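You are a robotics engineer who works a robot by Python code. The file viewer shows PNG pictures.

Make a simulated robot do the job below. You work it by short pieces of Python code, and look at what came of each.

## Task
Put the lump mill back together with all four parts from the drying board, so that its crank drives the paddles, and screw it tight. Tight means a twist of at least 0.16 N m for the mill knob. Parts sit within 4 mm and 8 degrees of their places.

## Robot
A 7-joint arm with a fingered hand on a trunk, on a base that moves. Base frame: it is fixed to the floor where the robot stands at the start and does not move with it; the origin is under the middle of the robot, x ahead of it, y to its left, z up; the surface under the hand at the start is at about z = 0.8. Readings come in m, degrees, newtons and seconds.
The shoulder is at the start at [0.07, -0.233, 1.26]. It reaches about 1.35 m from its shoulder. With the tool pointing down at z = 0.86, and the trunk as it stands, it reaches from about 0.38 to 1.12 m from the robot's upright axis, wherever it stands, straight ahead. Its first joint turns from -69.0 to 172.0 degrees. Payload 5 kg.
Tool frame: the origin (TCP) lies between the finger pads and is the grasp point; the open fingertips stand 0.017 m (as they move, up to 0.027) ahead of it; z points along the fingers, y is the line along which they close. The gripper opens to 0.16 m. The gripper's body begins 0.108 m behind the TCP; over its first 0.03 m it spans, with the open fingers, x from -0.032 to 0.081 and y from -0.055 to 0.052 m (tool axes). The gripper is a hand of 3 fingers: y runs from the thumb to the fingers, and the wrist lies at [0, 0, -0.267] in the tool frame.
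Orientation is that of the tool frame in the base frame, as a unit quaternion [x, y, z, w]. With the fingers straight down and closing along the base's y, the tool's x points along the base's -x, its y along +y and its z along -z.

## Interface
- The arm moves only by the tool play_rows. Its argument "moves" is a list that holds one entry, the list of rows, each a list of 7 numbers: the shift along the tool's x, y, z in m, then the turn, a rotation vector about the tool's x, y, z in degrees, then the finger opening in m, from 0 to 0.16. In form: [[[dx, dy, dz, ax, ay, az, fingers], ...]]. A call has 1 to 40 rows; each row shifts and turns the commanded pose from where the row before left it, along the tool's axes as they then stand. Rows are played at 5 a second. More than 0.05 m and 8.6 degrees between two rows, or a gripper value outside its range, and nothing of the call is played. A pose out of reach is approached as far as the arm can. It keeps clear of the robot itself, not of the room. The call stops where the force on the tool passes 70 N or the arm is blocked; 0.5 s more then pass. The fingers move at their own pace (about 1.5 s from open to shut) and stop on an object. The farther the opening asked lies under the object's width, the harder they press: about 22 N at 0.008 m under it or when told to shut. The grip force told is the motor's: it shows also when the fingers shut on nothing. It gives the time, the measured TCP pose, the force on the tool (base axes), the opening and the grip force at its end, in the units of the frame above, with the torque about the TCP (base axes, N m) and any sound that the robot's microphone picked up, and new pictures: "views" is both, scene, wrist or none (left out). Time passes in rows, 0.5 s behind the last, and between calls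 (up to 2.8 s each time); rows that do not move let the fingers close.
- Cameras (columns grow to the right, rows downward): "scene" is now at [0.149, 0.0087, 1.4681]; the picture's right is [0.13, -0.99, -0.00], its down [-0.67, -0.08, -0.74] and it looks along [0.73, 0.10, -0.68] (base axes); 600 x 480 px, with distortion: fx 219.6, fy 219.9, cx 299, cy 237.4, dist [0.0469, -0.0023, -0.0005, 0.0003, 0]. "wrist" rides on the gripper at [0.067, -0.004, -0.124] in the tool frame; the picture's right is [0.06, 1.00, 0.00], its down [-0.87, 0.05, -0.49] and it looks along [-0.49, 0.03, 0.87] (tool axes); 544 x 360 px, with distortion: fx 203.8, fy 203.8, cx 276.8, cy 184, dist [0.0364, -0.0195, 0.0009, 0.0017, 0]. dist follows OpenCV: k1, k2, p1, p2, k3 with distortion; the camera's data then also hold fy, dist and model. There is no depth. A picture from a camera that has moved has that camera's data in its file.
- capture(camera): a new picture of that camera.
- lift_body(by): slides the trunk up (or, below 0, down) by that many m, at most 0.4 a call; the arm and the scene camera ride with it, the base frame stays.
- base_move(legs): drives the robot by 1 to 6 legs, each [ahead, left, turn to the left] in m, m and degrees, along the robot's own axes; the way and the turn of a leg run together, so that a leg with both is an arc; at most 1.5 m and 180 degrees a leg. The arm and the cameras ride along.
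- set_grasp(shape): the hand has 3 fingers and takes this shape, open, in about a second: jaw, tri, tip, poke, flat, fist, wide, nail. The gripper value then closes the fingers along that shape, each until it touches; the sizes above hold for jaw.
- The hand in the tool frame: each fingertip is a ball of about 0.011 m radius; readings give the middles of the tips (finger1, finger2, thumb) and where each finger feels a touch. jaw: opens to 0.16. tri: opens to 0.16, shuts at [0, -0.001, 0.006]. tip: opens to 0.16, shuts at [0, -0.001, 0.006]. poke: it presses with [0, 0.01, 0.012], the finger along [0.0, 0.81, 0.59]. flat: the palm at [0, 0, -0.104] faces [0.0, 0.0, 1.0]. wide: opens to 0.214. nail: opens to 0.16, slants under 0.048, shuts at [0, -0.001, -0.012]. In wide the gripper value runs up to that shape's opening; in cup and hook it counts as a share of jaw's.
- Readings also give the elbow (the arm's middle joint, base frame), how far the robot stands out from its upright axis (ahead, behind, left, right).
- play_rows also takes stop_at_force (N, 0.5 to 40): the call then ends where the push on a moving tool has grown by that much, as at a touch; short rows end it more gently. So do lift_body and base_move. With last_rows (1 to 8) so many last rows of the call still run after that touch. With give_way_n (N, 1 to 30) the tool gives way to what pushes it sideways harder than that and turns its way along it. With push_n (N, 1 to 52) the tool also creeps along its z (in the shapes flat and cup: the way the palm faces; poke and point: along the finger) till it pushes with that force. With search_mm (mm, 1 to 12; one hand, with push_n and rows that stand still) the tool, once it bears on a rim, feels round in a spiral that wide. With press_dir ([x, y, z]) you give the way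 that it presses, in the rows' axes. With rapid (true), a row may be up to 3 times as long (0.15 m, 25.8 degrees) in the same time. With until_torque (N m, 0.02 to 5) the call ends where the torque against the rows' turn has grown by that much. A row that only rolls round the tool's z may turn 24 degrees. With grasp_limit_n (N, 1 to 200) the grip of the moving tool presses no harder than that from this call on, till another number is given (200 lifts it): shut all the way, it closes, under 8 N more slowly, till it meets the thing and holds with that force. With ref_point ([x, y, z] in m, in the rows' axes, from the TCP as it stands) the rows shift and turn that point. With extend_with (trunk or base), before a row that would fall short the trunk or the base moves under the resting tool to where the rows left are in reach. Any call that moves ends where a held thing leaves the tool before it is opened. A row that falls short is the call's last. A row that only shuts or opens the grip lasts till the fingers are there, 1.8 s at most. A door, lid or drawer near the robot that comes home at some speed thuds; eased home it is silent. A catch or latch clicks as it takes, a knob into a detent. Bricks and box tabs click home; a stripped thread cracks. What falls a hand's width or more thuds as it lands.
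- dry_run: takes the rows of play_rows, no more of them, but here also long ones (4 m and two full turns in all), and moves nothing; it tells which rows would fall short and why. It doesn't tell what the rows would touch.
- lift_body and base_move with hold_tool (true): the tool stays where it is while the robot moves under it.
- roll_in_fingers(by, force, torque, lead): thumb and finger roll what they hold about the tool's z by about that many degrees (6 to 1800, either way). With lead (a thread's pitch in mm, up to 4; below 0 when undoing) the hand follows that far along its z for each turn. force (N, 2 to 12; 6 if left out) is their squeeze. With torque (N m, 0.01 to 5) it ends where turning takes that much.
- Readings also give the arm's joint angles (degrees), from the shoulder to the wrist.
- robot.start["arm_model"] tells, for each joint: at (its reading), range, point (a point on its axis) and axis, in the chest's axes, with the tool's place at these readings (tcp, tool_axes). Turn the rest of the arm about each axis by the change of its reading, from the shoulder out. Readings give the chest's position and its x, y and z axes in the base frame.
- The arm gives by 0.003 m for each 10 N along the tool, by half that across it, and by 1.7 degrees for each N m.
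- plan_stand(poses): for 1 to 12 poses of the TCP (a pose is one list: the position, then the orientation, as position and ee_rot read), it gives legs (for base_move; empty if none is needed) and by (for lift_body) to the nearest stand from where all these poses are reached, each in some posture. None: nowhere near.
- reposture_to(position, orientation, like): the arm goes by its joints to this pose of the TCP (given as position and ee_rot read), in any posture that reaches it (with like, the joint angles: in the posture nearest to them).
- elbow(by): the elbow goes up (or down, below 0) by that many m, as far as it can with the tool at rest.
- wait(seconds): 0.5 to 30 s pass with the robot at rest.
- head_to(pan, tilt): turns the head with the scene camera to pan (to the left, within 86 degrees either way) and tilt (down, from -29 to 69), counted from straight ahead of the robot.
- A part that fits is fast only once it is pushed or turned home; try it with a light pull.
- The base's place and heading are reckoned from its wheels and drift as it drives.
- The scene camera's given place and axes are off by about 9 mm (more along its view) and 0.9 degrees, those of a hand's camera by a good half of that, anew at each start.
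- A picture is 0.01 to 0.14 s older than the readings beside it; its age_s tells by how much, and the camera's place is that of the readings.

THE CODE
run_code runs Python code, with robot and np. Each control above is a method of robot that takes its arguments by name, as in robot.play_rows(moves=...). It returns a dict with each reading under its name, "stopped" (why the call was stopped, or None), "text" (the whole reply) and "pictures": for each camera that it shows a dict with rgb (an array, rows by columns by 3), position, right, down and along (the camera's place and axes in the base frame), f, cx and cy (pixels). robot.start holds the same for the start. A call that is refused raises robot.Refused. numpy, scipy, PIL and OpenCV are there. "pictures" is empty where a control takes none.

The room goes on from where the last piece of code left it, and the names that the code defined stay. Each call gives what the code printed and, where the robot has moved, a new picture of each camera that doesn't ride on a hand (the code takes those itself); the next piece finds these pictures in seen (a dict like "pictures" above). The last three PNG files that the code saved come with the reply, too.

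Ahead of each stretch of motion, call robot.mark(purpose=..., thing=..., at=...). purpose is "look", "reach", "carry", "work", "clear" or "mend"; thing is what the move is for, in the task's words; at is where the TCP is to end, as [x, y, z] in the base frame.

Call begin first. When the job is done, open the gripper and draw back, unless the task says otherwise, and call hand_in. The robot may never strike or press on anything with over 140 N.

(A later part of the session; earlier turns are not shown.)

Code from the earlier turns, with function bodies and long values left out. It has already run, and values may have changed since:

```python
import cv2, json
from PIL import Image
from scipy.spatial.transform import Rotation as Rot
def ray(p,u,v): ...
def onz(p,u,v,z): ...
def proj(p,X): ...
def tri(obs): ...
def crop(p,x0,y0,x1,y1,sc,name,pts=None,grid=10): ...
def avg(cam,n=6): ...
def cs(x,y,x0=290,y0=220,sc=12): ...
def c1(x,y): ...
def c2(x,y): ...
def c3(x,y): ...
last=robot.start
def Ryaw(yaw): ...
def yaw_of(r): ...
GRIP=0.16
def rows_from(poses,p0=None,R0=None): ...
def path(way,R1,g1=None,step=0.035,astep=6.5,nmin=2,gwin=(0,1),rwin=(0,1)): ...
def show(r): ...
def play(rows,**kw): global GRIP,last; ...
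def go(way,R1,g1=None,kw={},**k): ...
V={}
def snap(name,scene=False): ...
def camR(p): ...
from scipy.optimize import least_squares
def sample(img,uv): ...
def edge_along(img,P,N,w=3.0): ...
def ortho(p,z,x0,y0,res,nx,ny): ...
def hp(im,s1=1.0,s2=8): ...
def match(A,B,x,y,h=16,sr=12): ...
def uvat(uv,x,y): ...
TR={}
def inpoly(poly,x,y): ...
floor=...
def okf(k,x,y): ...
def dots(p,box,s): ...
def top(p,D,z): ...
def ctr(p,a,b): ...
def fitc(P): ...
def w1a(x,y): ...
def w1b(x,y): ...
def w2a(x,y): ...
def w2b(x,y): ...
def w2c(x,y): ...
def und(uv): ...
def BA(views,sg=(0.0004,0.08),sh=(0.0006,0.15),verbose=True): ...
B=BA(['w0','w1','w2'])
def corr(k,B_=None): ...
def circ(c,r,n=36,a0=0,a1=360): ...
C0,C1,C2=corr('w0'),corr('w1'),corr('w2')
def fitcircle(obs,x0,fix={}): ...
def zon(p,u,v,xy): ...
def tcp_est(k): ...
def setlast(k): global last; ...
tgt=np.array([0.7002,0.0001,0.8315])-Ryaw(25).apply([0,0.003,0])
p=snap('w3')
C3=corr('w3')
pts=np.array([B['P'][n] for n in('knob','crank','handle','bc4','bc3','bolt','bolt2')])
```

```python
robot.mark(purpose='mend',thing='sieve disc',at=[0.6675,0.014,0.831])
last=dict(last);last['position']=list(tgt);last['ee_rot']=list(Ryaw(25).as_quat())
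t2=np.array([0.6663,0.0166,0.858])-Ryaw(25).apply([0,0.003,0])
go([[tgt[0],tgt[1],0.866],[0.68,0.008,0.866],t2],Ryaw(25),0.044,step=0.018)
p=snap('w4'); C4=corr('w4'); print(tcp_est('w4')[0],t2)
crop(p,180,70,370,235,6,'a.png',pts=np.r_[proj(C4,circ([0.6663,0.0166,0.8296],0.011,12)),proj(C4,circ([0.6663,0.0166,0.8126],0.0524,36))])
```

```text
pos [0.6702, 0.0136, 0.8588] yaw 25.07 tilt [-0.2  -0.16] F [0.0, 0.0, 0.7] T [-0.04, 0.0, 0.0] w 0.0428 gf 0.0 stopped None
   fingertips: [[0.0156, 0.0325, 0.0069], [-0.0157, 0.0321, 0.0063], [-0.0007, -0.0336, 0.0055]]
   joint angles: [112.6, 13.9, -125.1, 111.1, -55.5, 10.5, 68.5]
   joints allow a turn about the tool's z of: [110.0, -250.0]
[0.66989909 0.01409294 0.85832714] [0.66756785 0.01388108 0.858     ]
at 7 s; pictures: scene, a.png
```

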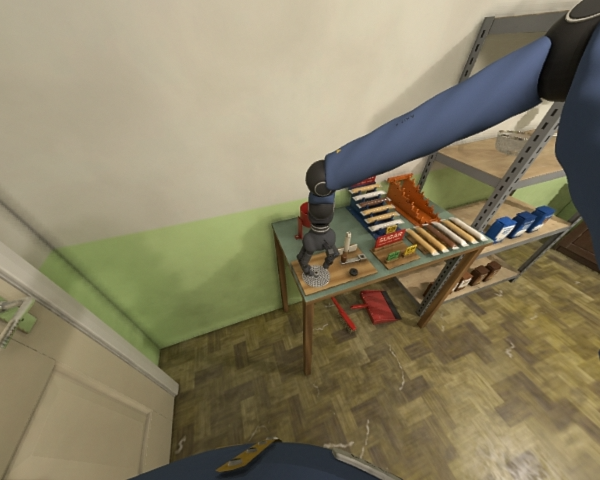

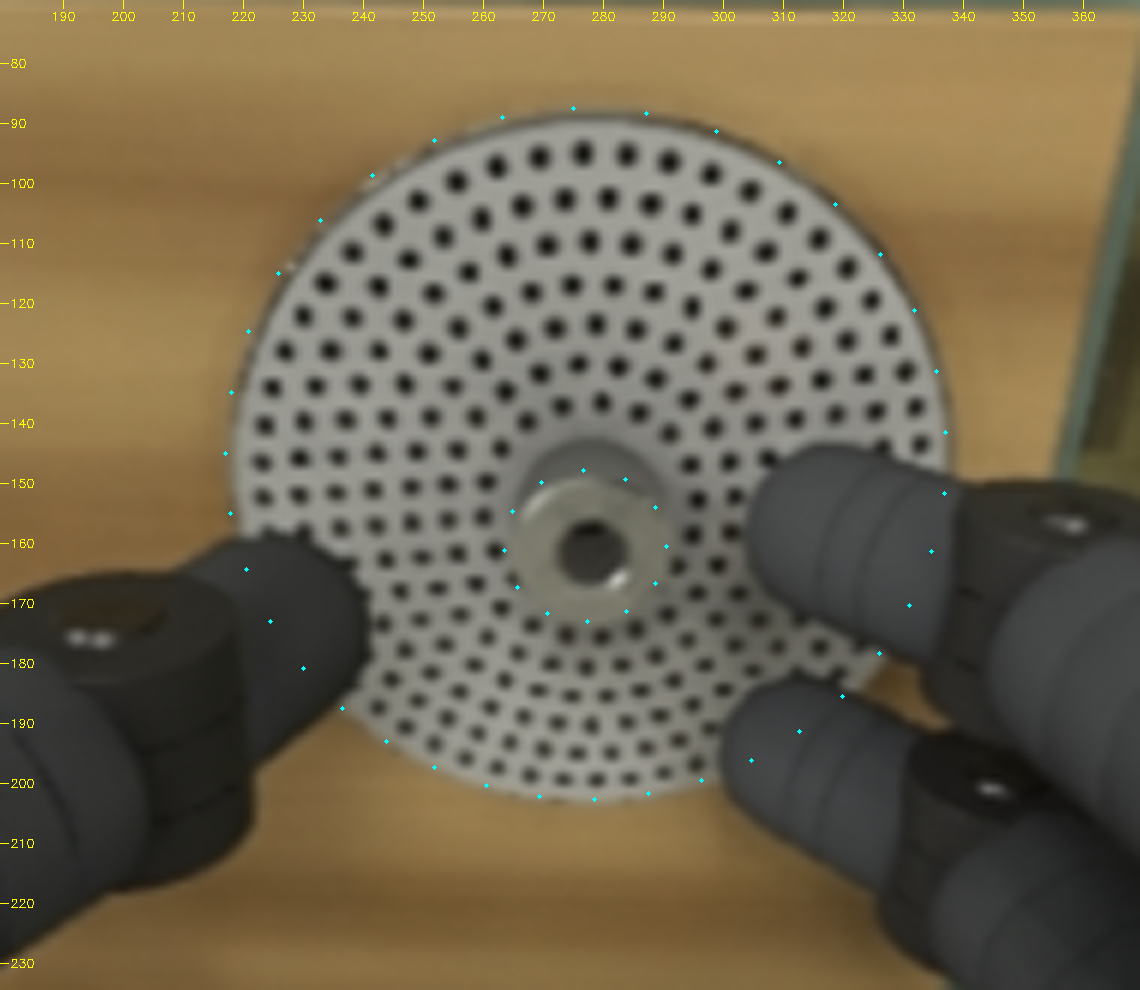

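```python
hub=onz(C4,*cs(592,553,180,70,6),0.8296);print(hub)
setlast('w4')
robot.mark(purpose='reach',thing='sieve disc',at=[0.668,0.015,0.831])
t3=np.array([hub[0],hub[1],0.8305])-Ryaw(25).apply([0,0.003,0])
go([t3],Ryaw(25),0.038,step=0.01,kw=dict(stop_at_force=3))
p=snap('w5'); C5=corr('w5'); print(tcp_est('w5')[0],t3)
crop(p,180,90,370,255,6,'a.png',pts=np.r_[proj(C5,circ(hub,0.011,12)),proj(C5,circ([*hub[:2],0.8126],0.0524,36))])
```

```text
[0.66646651 0.01770554 0.8296    ]
est [0.6699 0.0141 0.8583] read [0.6702, 0.0136, 0.8588]
pos [0.6669, 0.0141, 0.832] yaw 25.18 tilt [-0.12  0.56] F [0.8, -0.3, -0.1] T [0.0, 0.02, -0.03] w 0.0387 gf 0.1 stopped None
   fingertips: [[0.0148, 0.029, 0.0066], [-0.0151, 0.0295, 0.006], [0.0007, -0.0303, 0.0053]]
   joint angles: [110.2, 13.8, -125.7, 110.7, -54.7, 8.1, 68.2]
   joints allow a turn about the tool's z of: [110.0, -240.0]
[0.66744858 0.01461631 0.83146928] [0.66773436 0.01498662 0.8305    ]
at 9 s; pictures: scene, a.png
```

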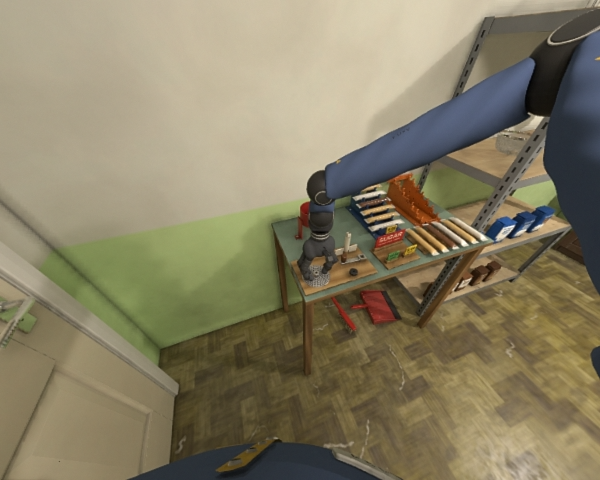

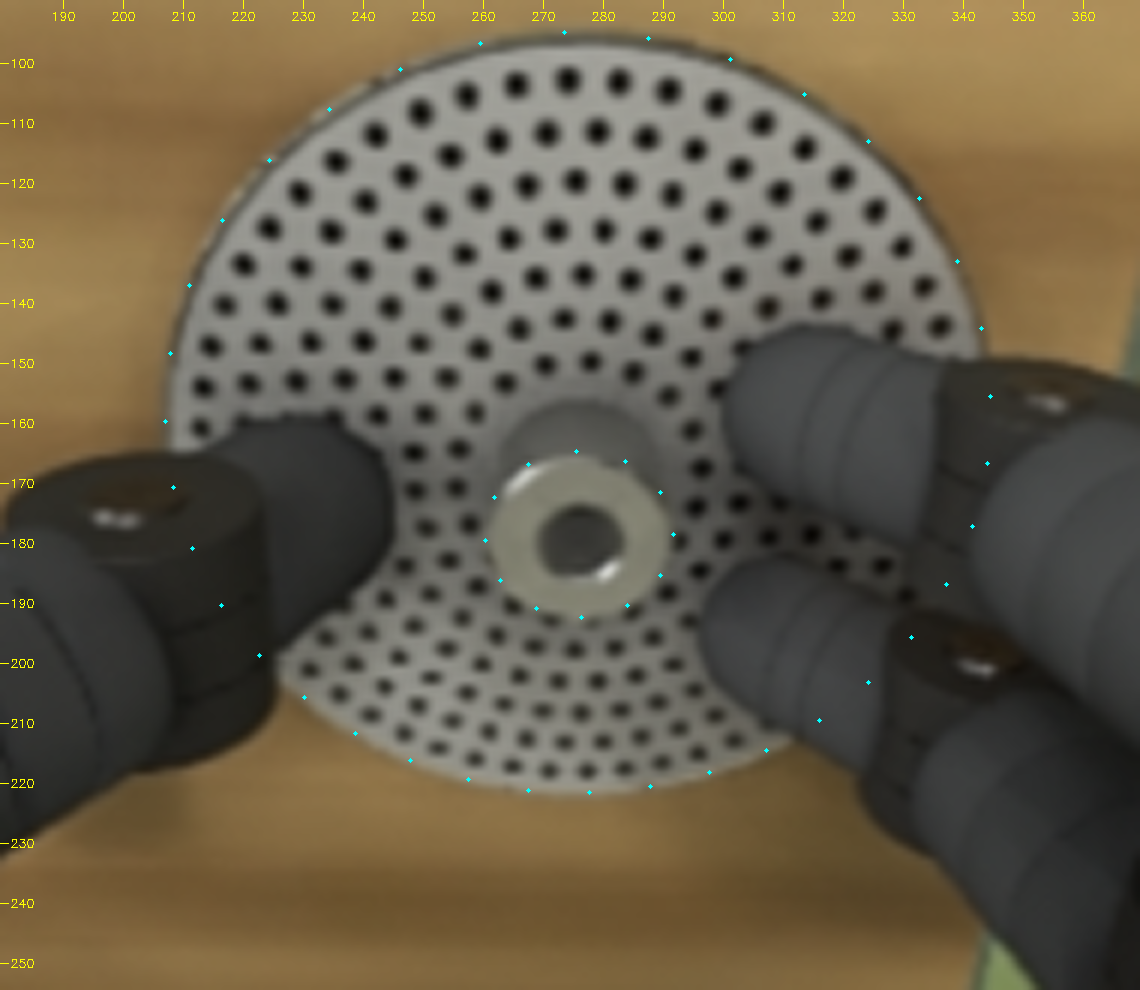

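```python
play([[0,0,0.0008,0,0,0,0.025],[0,0,0,0,0,0,0.0],[0,0,0,0,0,0,0.0]],grasp_limit_n=12)
p=snap('w6',True); C6=corr('w6'); print(tcp_est('w6')[0])
crop(p,180,90,370,255,6,'a.png',pts=np.r_[proj(C6,circ(hub,0.011,12)),proj(C6,circ([*hub[:2],0.8126],0.0524,36))])
crop(V['w6_s'],280,220,360,300,10,'s.png')
```

```text
pos [0.667, 0.0142, 0.8316] yaw 25.07 tilt [-0.07  0.34] F [0.6, 0.3, 0.3] T [0.01, 0.05, 0.0] w 0.0104 gf 8.5 stopped None
   mean force: [0.07, 0.38, -0.13]
   fingertips: [[0.0139, 0.0157, 0.0061], [-0.0145, 0.0149, 0.0059], [0.0001, -0.0162, 0.0051]]
   touch: [[0.0091, 0.0109, 0.0061], [-0.0081, 0.0107, 0.0061], [-0.0012, -0.0064, 0.0052]]
   joint angles: [110.2, 13.8, -125.7, 110.7, -54.7, 8.1, 68.2]
   joints allow a turn about the tool's z of: [110.0, -240.0]
[0.66746708 0.01478348 0.83103145]
at 11 s; pictures: scene, a.png, s.png
```

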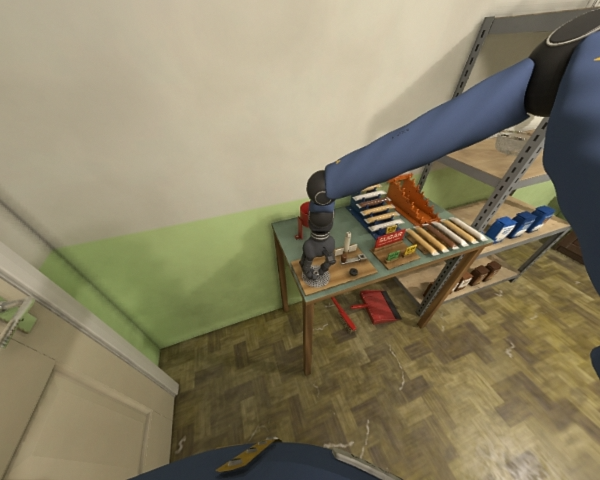

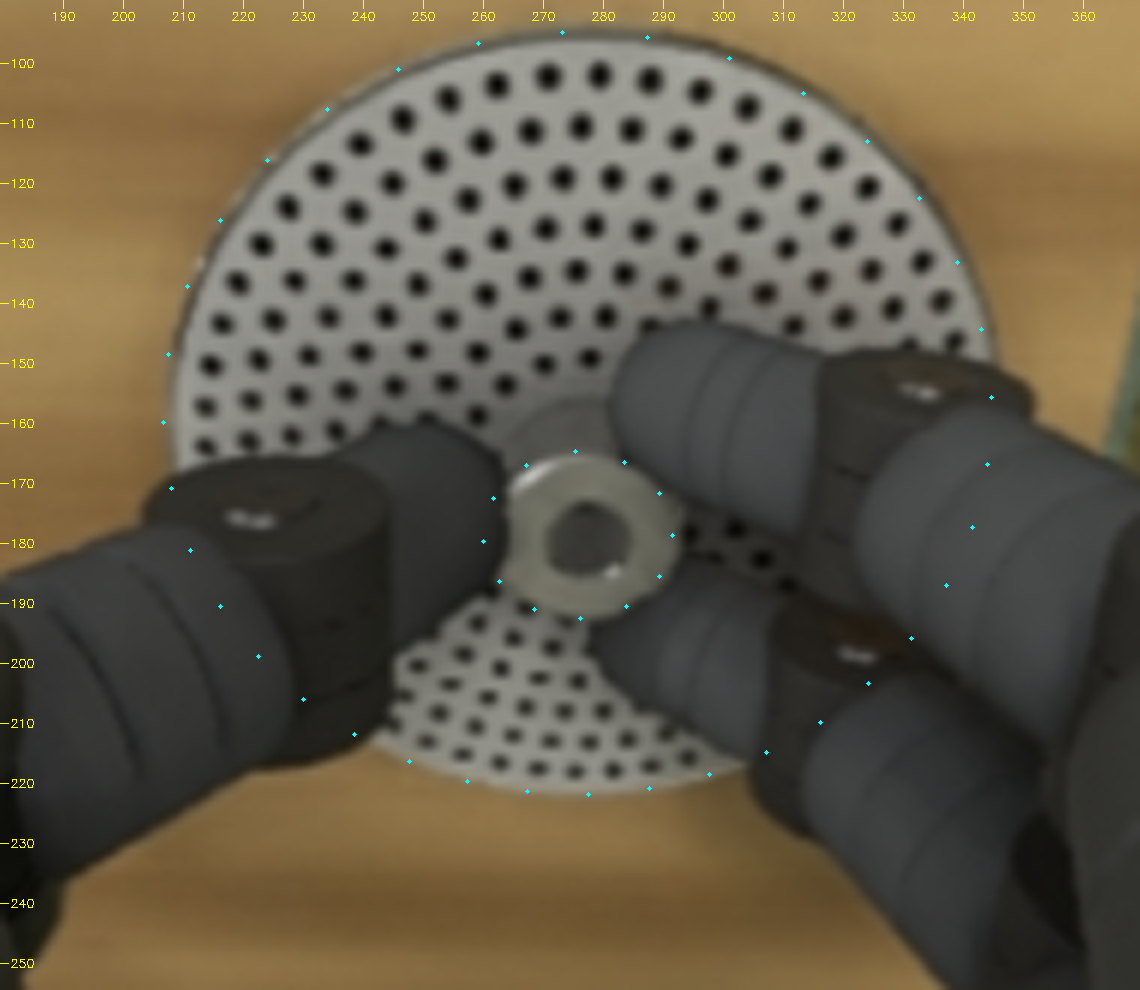

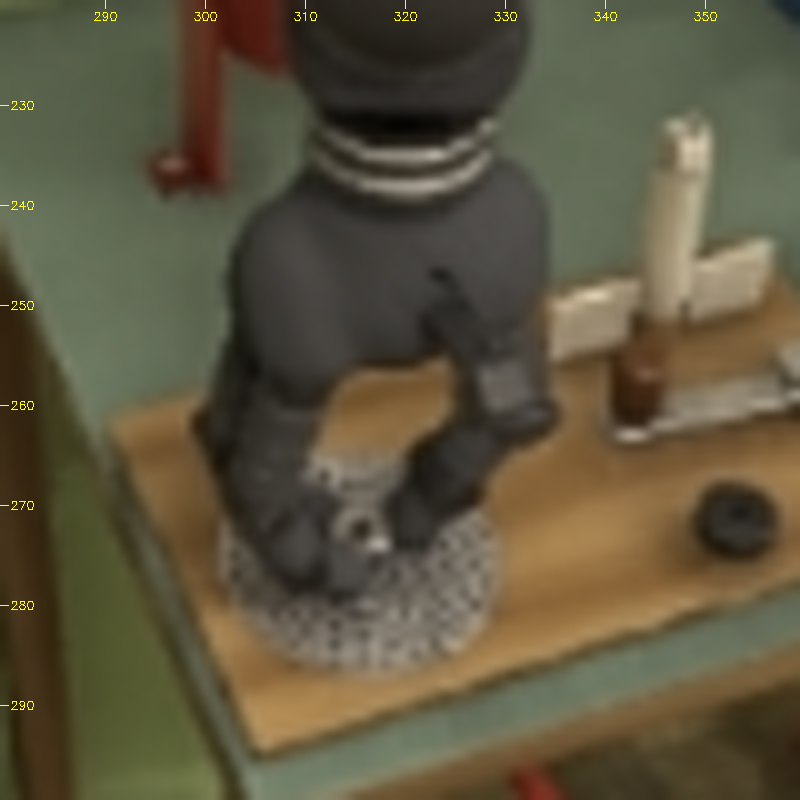

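```python
robot.mark(purpose='carry',thing='sieve disc',at=[0.922,0.047,0.92])
setlast('w6')
go([[0.668,0.015,0.93],[0.74,0.018,1.045],[0.82,0.02,1.055]],Ryaw(25),step=0.035)
p=snap('w7',True); C7=corr('w7'); print(tcp_est('w7')[0])
crop(p,0,0,544,360,2.4,'w.png',grid=20)
crop(p,200,190,320,300,9,'a.png',pts=proj(C7,[[0.921,0.0507,z] for z in(1.014,1.0,0.889)]))
crop(V['w7_s'],280,130,360,240,9,'s.png')
```

```text
est [0.6675 0.0148 0.831 ] read [0.667, 0.0142, 0.8316]
pos [0.8216, 0.0198, 1.0558] yaw 25.18 tilt [-0.02  0.11] F [-0.5, -0.7, -0.5] T [-0.01, 0.01, 0.0] w 0.0093 gf 12.3 stopped None
   fingertips: [[0.0139, 0.0157, 0.0061], [-0.0145, 0.0149, 0.0059], [-0.0006, -0.0148, 0.0051]]
   touch: [[0.009, 0.0099, 0.0063], [-0.0075, 0.0117, 0.0063], [-0.0008, -0.0073, 0.0046]]
   joint angles: [123.3, 10.6, -124.0, 89.8, -62.8, 32.4, 52.2]
   joints allow a turn about the tool's z of: [120.0, -230.0]
[0.8211379  0.01983306 1.05473466]
at 14 s; pictures: scene, w.png, a.png, s.png
```

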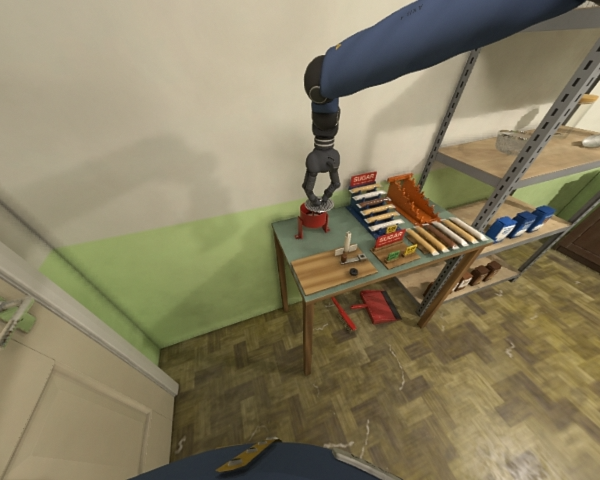

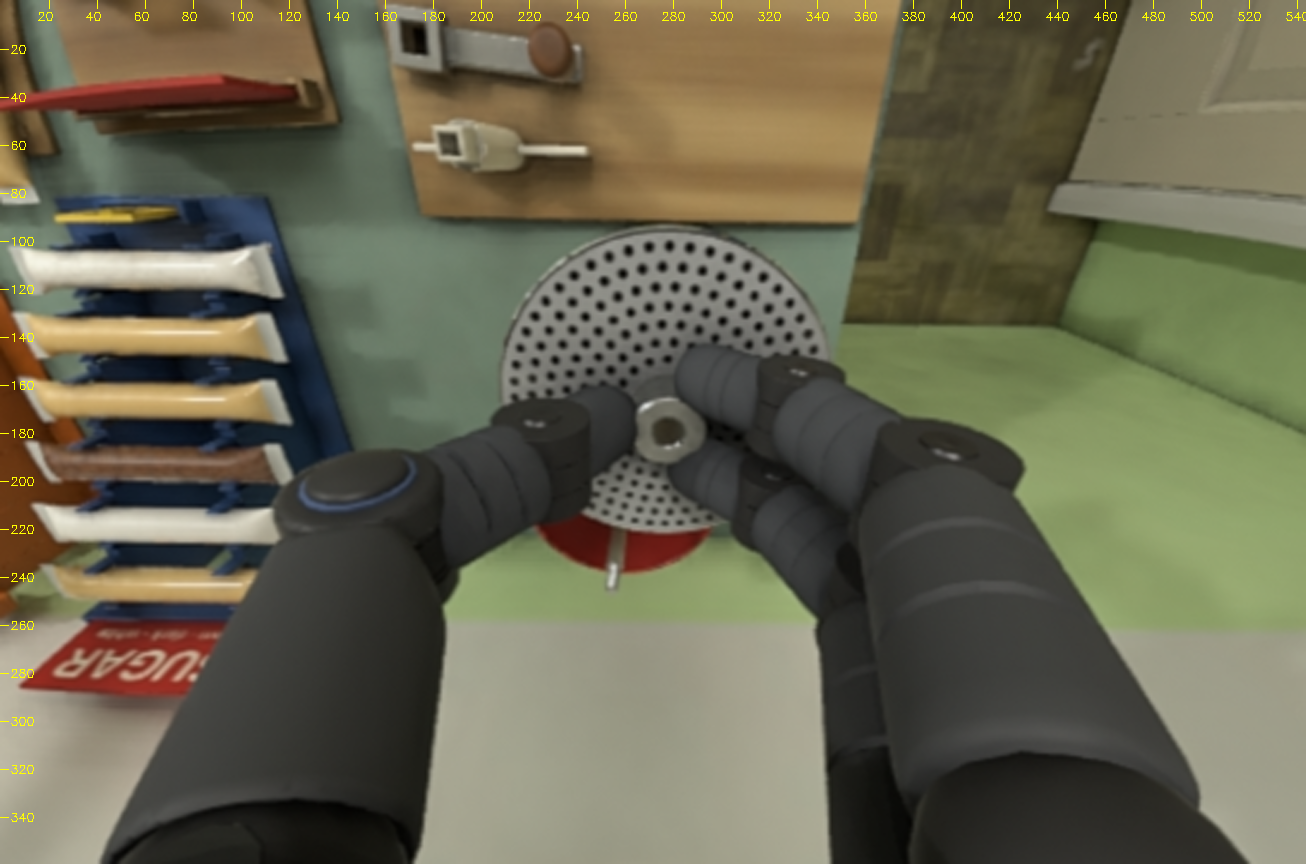

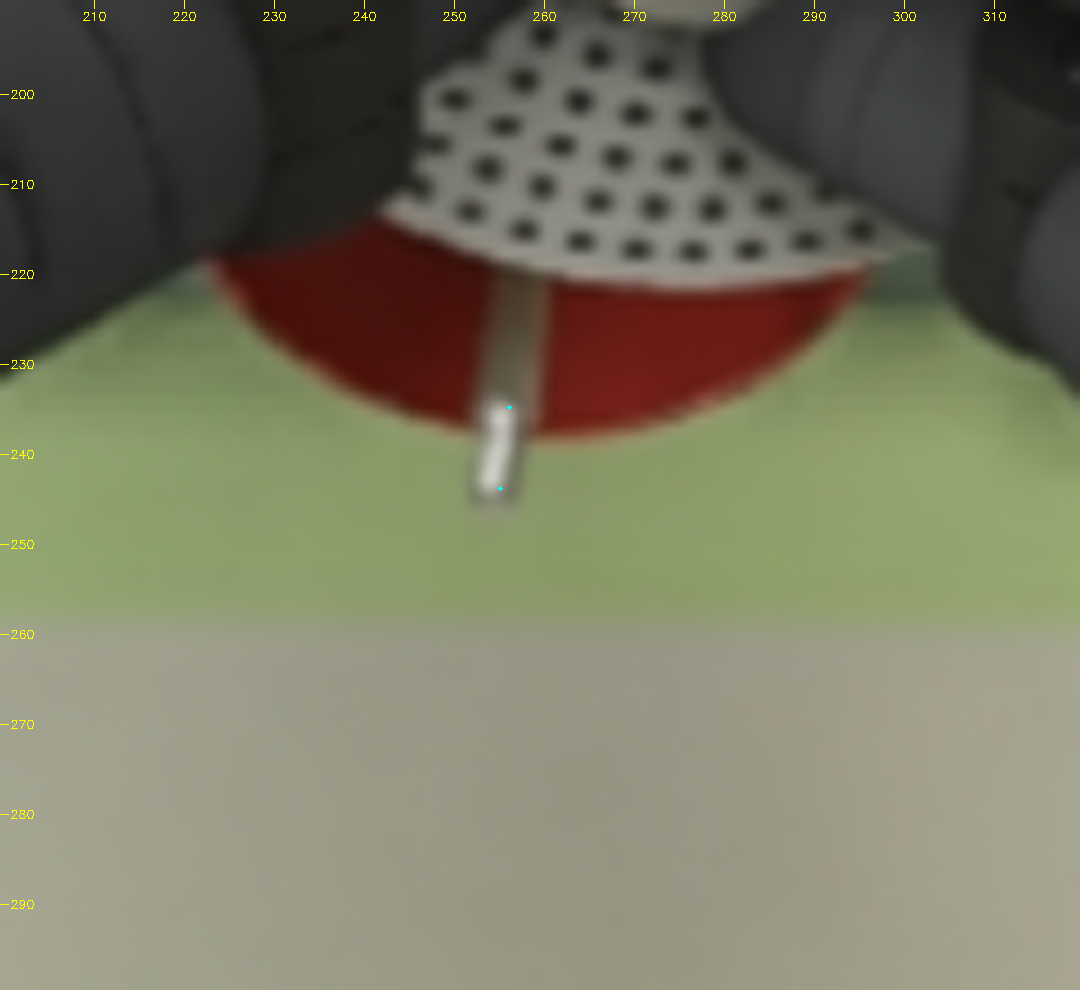

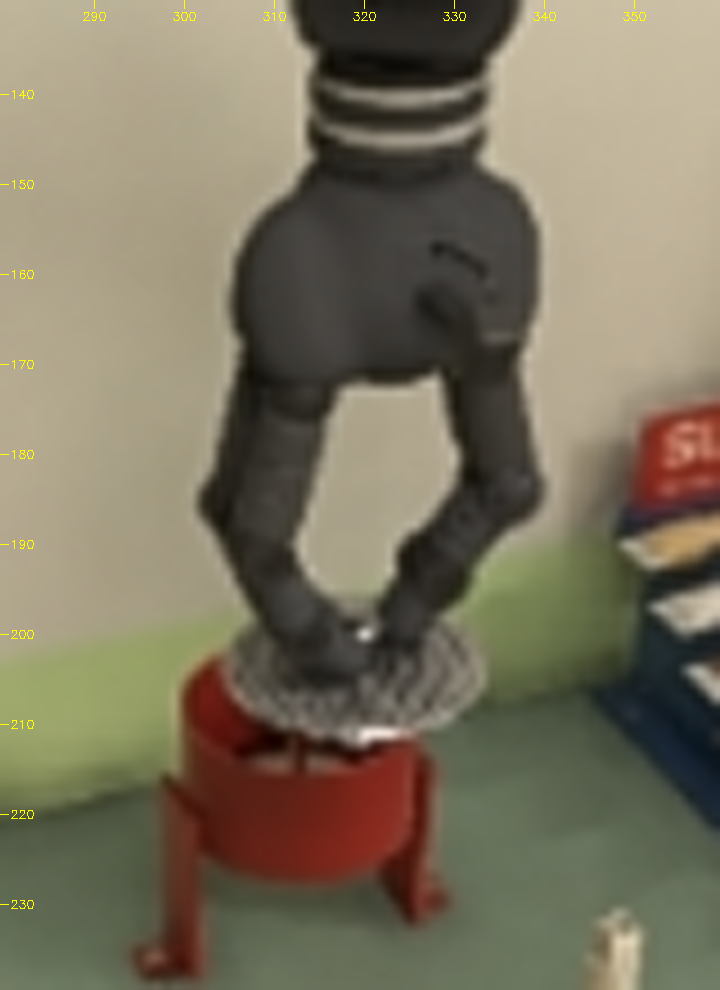

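```python
floorW=[np.array(P)*0.6*0.004+[-0.1,-1.2] for P in floor['w1']]
def addfloor(k,poly,ref='w1'):
    Oa=ortho(corr(ref),0.0,-0.1,-1.2,0.004,300,560);Ob=ortho(corr(k),0.0,-0.1,-1.2,0.004,300,560)
    Ha,Hb=hp(Oa[0]),hp(Ob[0]);n=0
    for nm,t in TR.items():
        if nm[0]=='f' and nm[1].isdigit() and ref in t:
            X=onz(corr(ref),*t[ref],0);x,y=(X[0]+0.1)/0.004,(X[1]+1.2)/0.004;xi,yi=int(round(x)),int(round(y))
            u=proj(corr(k),X)[0]
            if cv2.pointPolygonTest(np.array(poly,np.float32),(float(u[0]),float(u[1])),True)<9: continue
            m=match(Ha,Hb,xi,yi,h=11,sr=6)
            if m: t[k]=uvat(Ob[1],m[0]+x-xi,m[1]+y-yi);n+=1
    print(k,n)
addfloor('w7',[(376,0),(470,0),(437,85),(455,95),(440,134),(352,132)])
addfloor('w3',[(437,0),(490,0),(440,115),(462,130),(445,168),(388,166)])
TR['tip']['w7']=cs(495,487,200,190,9)
crop(V['w7'],150,0,270,100,10,'a.png',pts=proj(C7,np.array([B['P'][n] for n in('crank','handle')])))
crop(V['w7'],200,85,355,230,7,'b.png')
crop(V['w3'],0,15,180,355,4,'c.png',pts=proj(C3,np.array([B['P'][n] for n in('crank','handle','knob')])))
```

```text
w7 53
w3 15
at 14 s; pictures: a.png, b.png, c.png
```

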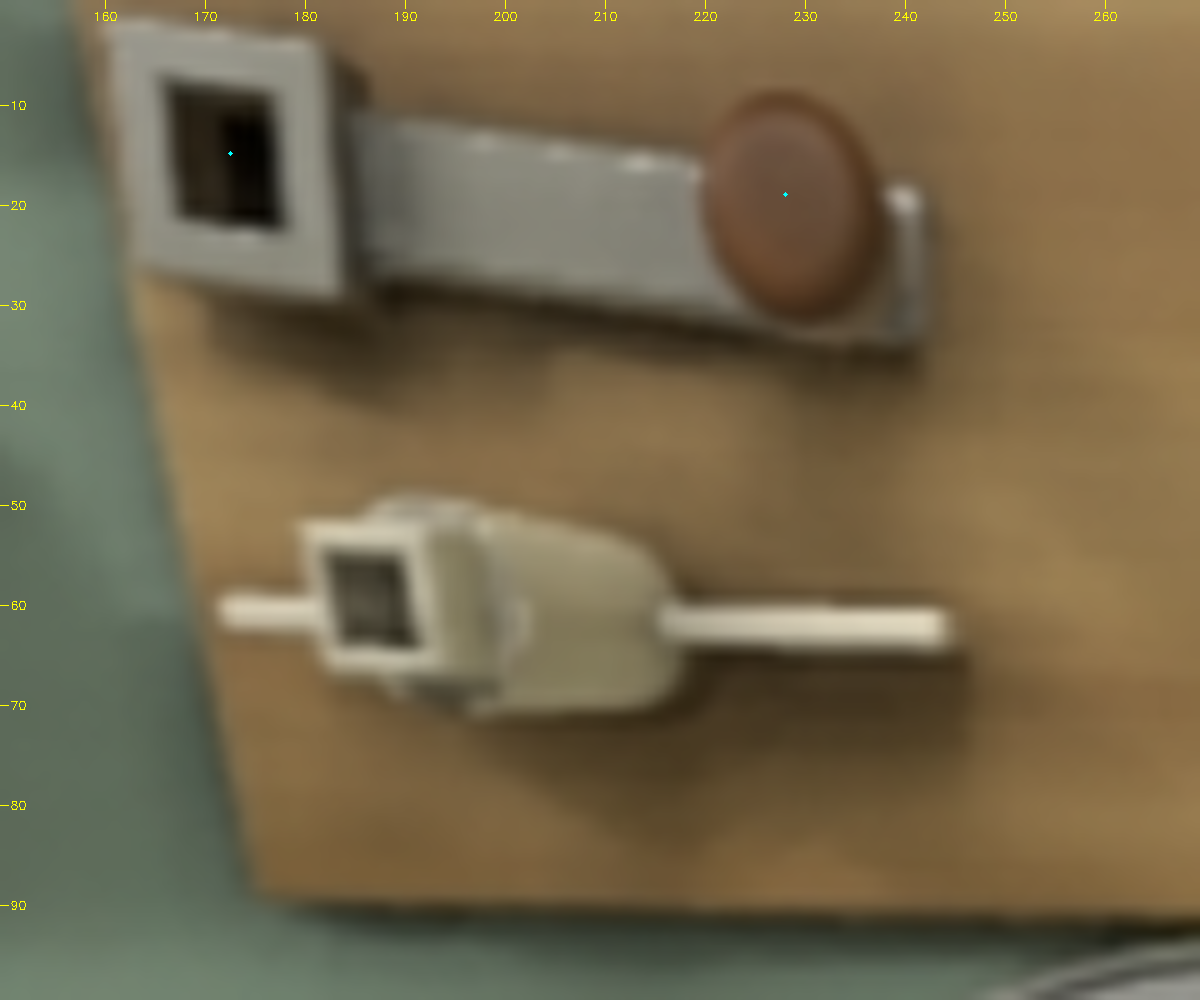

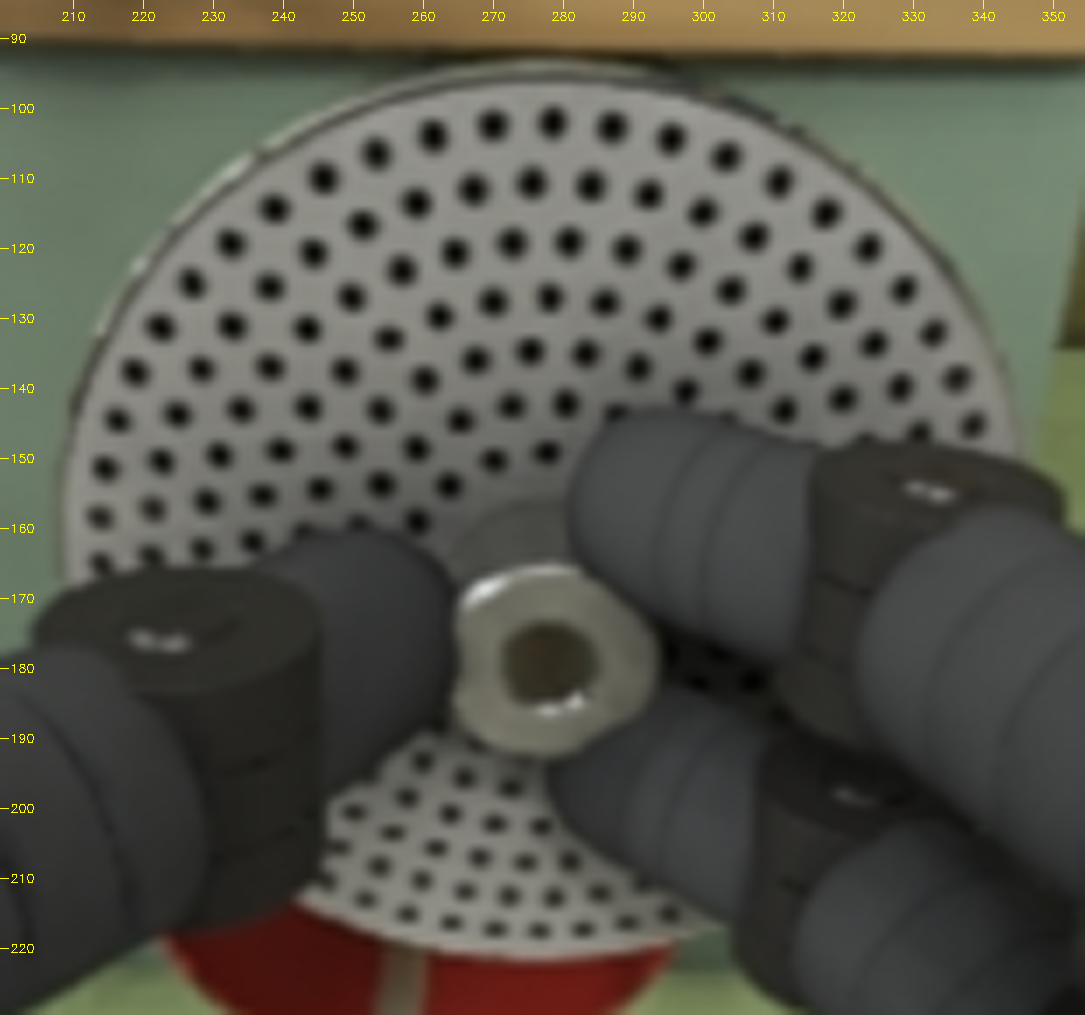

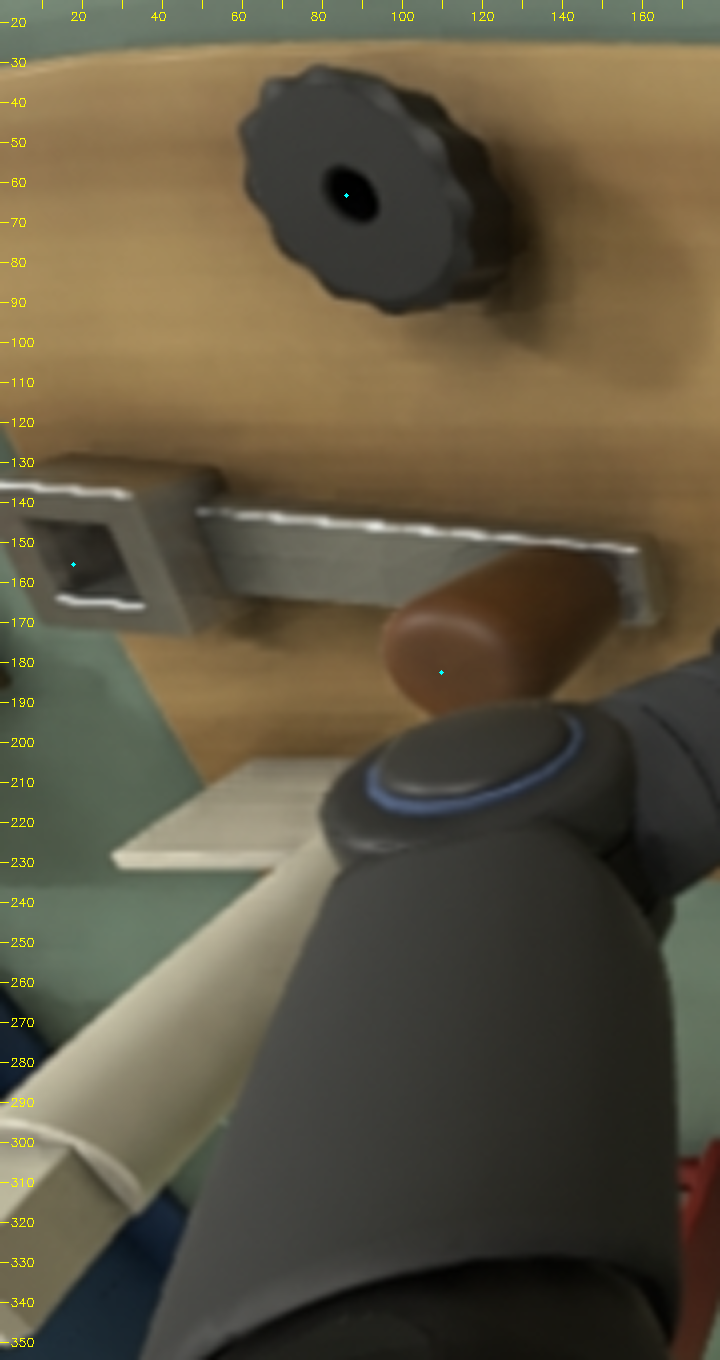

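```python
def w7a(x,y): return cs(x,y,150,0,10)
TR['crank']['w7']=w7a(225,158);TR['handle']['w7']=w7a(783,198)
TR['knob']['w3']=cs(351,195,0,15,4)
TR['rotor']={'w0':c1(351,840),'w7':w7a(372,600)}
TR['padL']={'w1':w1a(655,732),'w7':w7a(945,626)}
TR['padR']={'w1':w1a(220,802),'w7':w7a(220,609),'w3':cs(116,860,0,15,4)}
TR['bc2']={'w0':c1(352,938),'w7':w7a(256,895)}
B=BA(['w0','w1','w2','w3','w7'])
def toolcam(p):
    q=dict(p);M=B['MR'].as_matrix();q.update(position=B['Mt'],right=M[:,0],down=M[:,1],along=M[:,2]);return q
# ring radii from the sieve on the board
C5=corr('w5');D5=dots(V['w5'],(205,92,348,225),1.3);P5=np.array([onz(C5,*q,0.8126) for q in D5])
h5=onz(C5,*cs(581,541,180,90,6),0.8296);print(h5)
rr=np.linalg.norm(P5[:,:2]-h5[:2],axis=1);print(np.sort(rr).round(4)[::6])
```

```text
mount [ 0.0665 -0.0002 -0.1245] [ 0.18 -0.14  0.31] given offs [0.0053 0.0012 0.0011] [ 0.19 -0.11  0.29] r [-0.0007  0.0009]
rms 0.17207037683773957 0.5238764775125182
[[ 0.8 -0.1  0.9  0.5  0.4 -0.3]
 [-1.5 -0.9 -1.6  0.4 -0.1 -0.7]
 [ 0.9  0.1  0.4 -0.7 -0.5  0.6]
 [-0.3  0.2  0.4 -0.5 -0.6  0.4]
 [-0.1  0.6 -0.7  0.2  1.1  0. ]]
[[-0.3 -0.1 -1.2 -1.   0.6 -0.6]
 [-1.3 -0.9  0.2  0.4 -0.1  0.2]
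 [-0.2  0.4  0.1  0.9 -0.2 -0.3]
 [ 0.6 -0.1 -0.5 -0.1 -0.1  0. ]
 [ 0.8  0.9  2.2 -0.4 -0.2  0.5]]
hub [7.003e-01 3.000e-04 8.296e-01]
knob [ 0.6907 -0.1229  0.8287]
crank [ 0.7732 -0.1599  0.8283]
handle [ 0.7433 -0.0866  0.8552]
bc1 [ 0.7151 -0.2147  0.812 ]
bc3 [0.7279 0.1251 0.8111]
bc4 [0.5785 0.0478 0.8094]
bolt [0.8859 0.1175 0.81  ]
bolt2 [ 0.9567 -0.0177  0.8083]
tip [0.9204 0.0503 1.0143]
rotor [ 0.7999 -0.0978  0.9183]
padL [ 0.7757 -0.0511  0.8468]
padR [ 0.8219 -0.1406  0.8445]
bc2 [ 0.8668 -0.1412  0.8047]
disc z 0.8126007862034611
[0.66702182 0.01820397 0.8296    ]
[0.0049 0.0119 0.0159 0.0161 0.021  0.0212 0.0213 0.0215 0.0264 0.0266
 0.0267 0.0268 0.0318 0.032  0.032  0.0322 0.0365 0.0373 0.0374 0.0374
 0.0375 0.0377 0.0426 0.0427 0.0428 0.0428 0.0429 0.0466 0.0479 0.048
 0.0481 0.0481 0.0482 0.0483 0.0522 0.0525 0.0526 0.0526 0.0527 0.0554
 0.0781]
at 14 s; pictures: none, as the robot has not moved
```

```python
RINGS=0.016+0.00535*np.arange(7)
def discpose(k,x0=[0,0.004,0.018,0,0]):
    T=toolcam(V[k]);D=dots(V[k],(205,92,348,225),1.3)
    dd=np.array([ray(T,*q)[1] for q in D]);o=B['Mt']
    def f(x):
        n=np.array([x[3],x[4],1]);t=((x[:3]-o)@n)/(dd@n);r=np.linalg.norm(o+t[:,None]*dd-x[:3],axis=1)
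        return (r-RINGS[abs(r[:,None]-RINGS).argmin(1)])*1e3
    s=least_squares(f,x0,loss='cauchy',f_scale=0.15,x_scale=[1e-3]*3+[0.02]*2)
    return s.x,np.median(abs(s.fun))
for k in('w5','w6','w7'):
    x,e=discpose(k);print(k,x[:3].round(4),np.degrees(x[3:]).round(2),e)
T=toolcam(V['w7'])
def onx(T,u,v,x):
    o,d=ray(T,u,v);return (o+d*(x-o[0])/d[0]).round(4)
print('hub top',onz(T,*cs(549,663,200,85,7),x[2]-0.017))
for nm,q,xx in[('th PIP',(352,482),0.014),('th PIP out',(275,505),0.013),('th DIP',(541,420),0.012),('th DIP out',(492,420),0.012),('f PIP',(945,448),0.027),('f PIP out',(1024,466),0.027),('f DIP',(798,372),0.026),('f DIP out',(843,376),0.026),('f mid out',(870,392),0.018),('th mid out',(460,438),0.004)]:
    print(nm,onx(T,q[0]/2.4,q[1]/2.4,xx))
C0,C1,C2,C7=[corr(k) for k in('w0','w1','w2','w7')]
print('rim outer',fitcircle([(C0,[c2(*q) for q in [(196,565),(716,565),(456,782),(450,343),(260,715),(650,715)]]),(C1,[w1b(*q) for q in [(84,625),(701,635),(420,828),(390,423),(200,775),(600,775)]]),(C7,[cs(*q,200,190,9) for q in[(205,265),(300,368),(560,440),(800,355),(868,275)]])],[0.92,0.05,0.93,0.06]))
```

```text
w5 [-0.0009  0.0033  0.019 ] [ 0.28 -0.63] 0.07119830614528422
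w6 [-0.0002  0.0041  0.0183] [ 0.25 -0.86] 0.07309507660406903
w7 [-0.0001  0.0042  0.0184] [ 0.95 -1.07] 0.08829825080837114
hub top [-0.00016084  0.00458914  0.00135492]
th PIP [ 0.014  -0.053  -0.0511]
th PIP out [ 0.013  -0.0625 -0.0572]
th DIP [ 0.012  -0.0265 -0.0196]
th DIP out [ 0.012  -0.0377 -0.0209]
f PIP [ 0.027   0.0502 -0.0514]
f PIP out [ 0.027   0.0606 -0.0562]
f DIP [ 0.026   0.0339 -0.0155]
f DIP out [ 0.026   0.0441 -0.0166]
f mid out [ 0.018   0.0565 -0.006 ]
th mid out [ 0.004  -0.048  -0.0163]
rim outer (array([0.9254, 0.0518, 0.9424, 0.0578]), np.float64(0.56))
at 14 s; pictures: none, as the robot has not moved
```

```python
SP=np.array([0.9207,0.0503])
xd,_=discpose('w7'); nd=np.array([xd[3],xd[4],1]);nd/=np.linalg.norm(nd)
def level(yaw,n):  # tool rotation that makes the held axis n (tool frame) point straight down
    ax=np.cross(n,[0,0,1]);return Ryaw(yaw)*Rot.from_rotvec(ax)
Rs=level(25,0.8*nd+0.2*np.array([0,0,1]));print(Rs.apply(nd))
setlast('w7')
tS=np.array([*SP,1.0225])-Rs.apply(xd[:3])
go([[0.89,0.04,1.055],tS],Rs,step=0.03)
p=snap('w8',True);t,R=tcp_est('w8');x8,e=discpose('w8');print(t,tS,x8,t+R.apply(x8[:3]),np.array(last['position'])+Rot.from_quat(last['ee_rot']).apply(x8[:3]))
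C8=corr('w8')
crop(p,0,0,544,360,2.4,'w.png',grid=20,pts=proj(C8,np.array([B['P'][n] for n in('rotor','padL','padR','bc2','bc3','bolt','bolt2','tip')])))
crop(V['w8_s'],280,130,360,240,9,'s.png')
```

```text
[-0.00142779 -0.00478446 -0.99998754]
est [0.8211 0.02   1.0546] read [0.8216, 0.0198, 1.0558]
pos [0.9205, 0.0454, 1.0397] yaw 25.07 tilt [0.16 0.86] F [-0.4, 0.2, -0.9] T [0.02, 0.0, 0.0] w 0.0093 gf 11.6 stopped None
   fingertips: [[0.0139, 0.0157, 0.0061], [-0.0145, 0.0149, 0.0059], [-0.0006, -0.0148, 0.0051]]
   touch: [[0.0087, 0.0101, 0.0064], [-0.0082, 0.0114, 0.0063], [-0.0003, -0.0071, 0.0047]]
   joint angles: [118.8, 2.7, -128.9, 71.2, -62.1, 38.7, 43.4]
   joints allow a turn about the tool's z of: [140.0, -230.0]
[0.92007127 0.04554477 1.04038258] [0.92226689 0.04604139 1.04078605] [-0.00013691  0.00427064  0.01835861  0.01555282 -0.02008544] [0.91844248 0.04976022 1.02208306] [0.91886611 0.04960074 1.02139755]
at 15 s; pictures: scene, w.png, s.png
```

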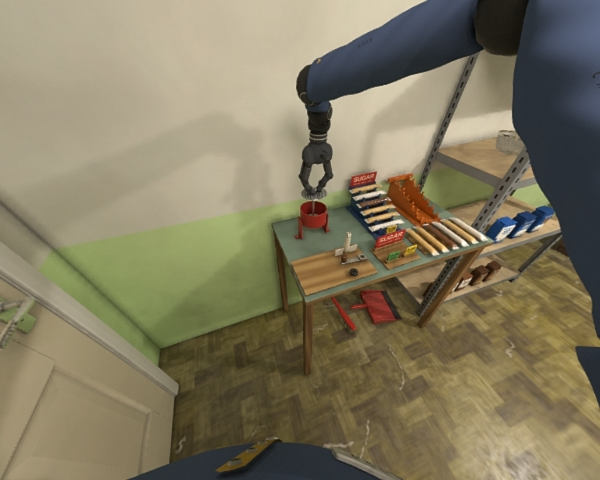

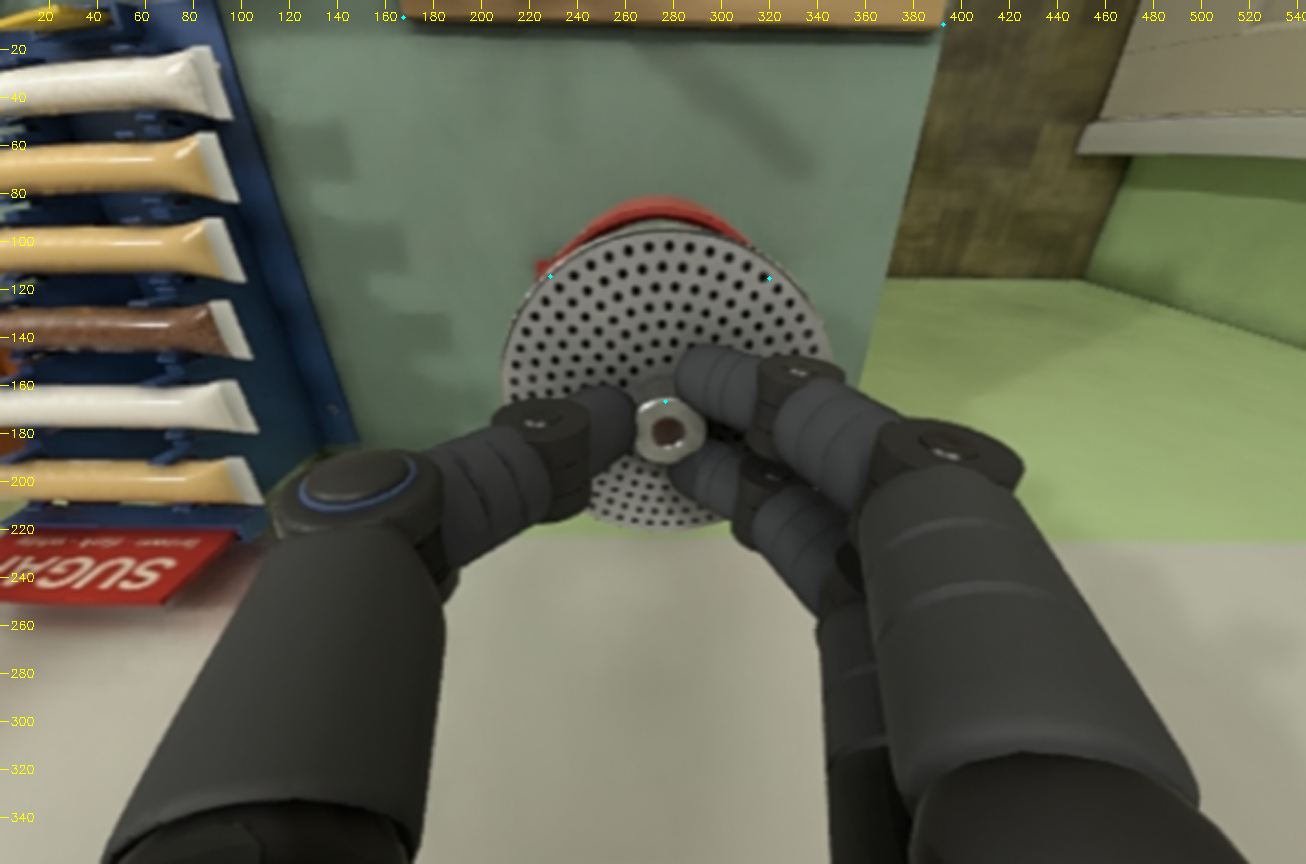

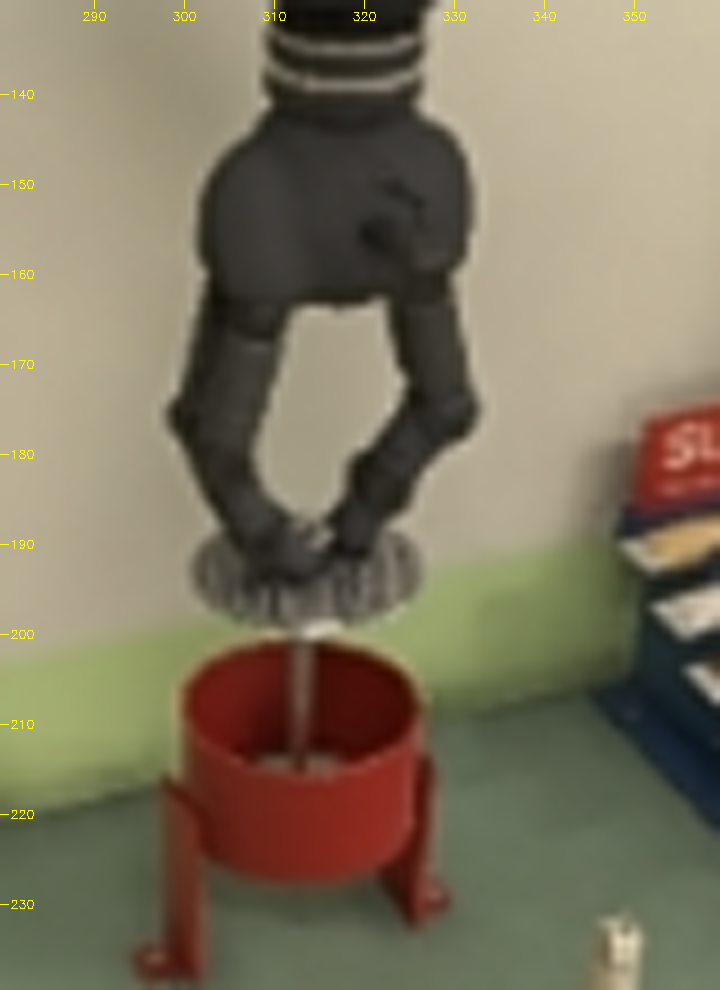

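```python
def rel(steps,g=None):   # base-frame shifts at constant orientation
    R=Rot.from_quat(last['ee_rot']); g=GRIP if g is None else g
    return [[*map(float,R.inv().apply(s)),0,0,0,g] for s in steps]
setlast('w8')
r=play(rel([[0.002,0.0006,-0.001],[0,0,-0.003]]+[[0,0,-0.004]]*8),stop_at_force=3)
p=snap('w9');t,R=tcp_est('w9');x9,e=discpose('w9');print(t,x9.round(4),t+R.apply(x9[:3]))
crop(p,200,60,355,230,6,'b.png',pts=proj(corr('w9'),[[*SP,1.014]]))
```

```text
est [0.9201 0.0455 1.0404] read [0.9205, 0.0454, 1.0397]
pos [0.9227, 0.0454, 1.0365] yaw 25.07 tilt [0.27 0.88] F [-0.2, 0.1, -0.3] T [-0.01, -0.01, 0.02] w 0.0093 gf 12.3 stopped stopped in row 4: the force on the tool changed by as much as was asked; the commanded pose now lies on the row's line, as far along as the tool got
   fingertips: [[0.0139, 0.0157, 0.0061], [-0.0145, 0.0149, 0.0059], [-0.0006, -0.0148, 0.0051]]
   touch: [[0.0088, 0.0098, 0.0055], [-0.0075, 0.0116, 0.0052], [-0.0002, -0.0074, 0.0048]]
   joint angles: [117.3, 3.3, -126.4, 70.1, -64.9, 36.7, 41.6]
   joints allow a turn about the tool's z of: [140.0, -230.0]
   stopped in row 4: the force on the tool changed by as much as was asked; the commanded pose now lies on the row's line, as far along as the tool got
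[0.92229517 0.04557965 1.03624884] [-0.0002  0.0043  0.0184  0.0131 -0.0204] [0.920734   0.04981262 1.01794132]
at 16 s; pictures: scene, b.png
```

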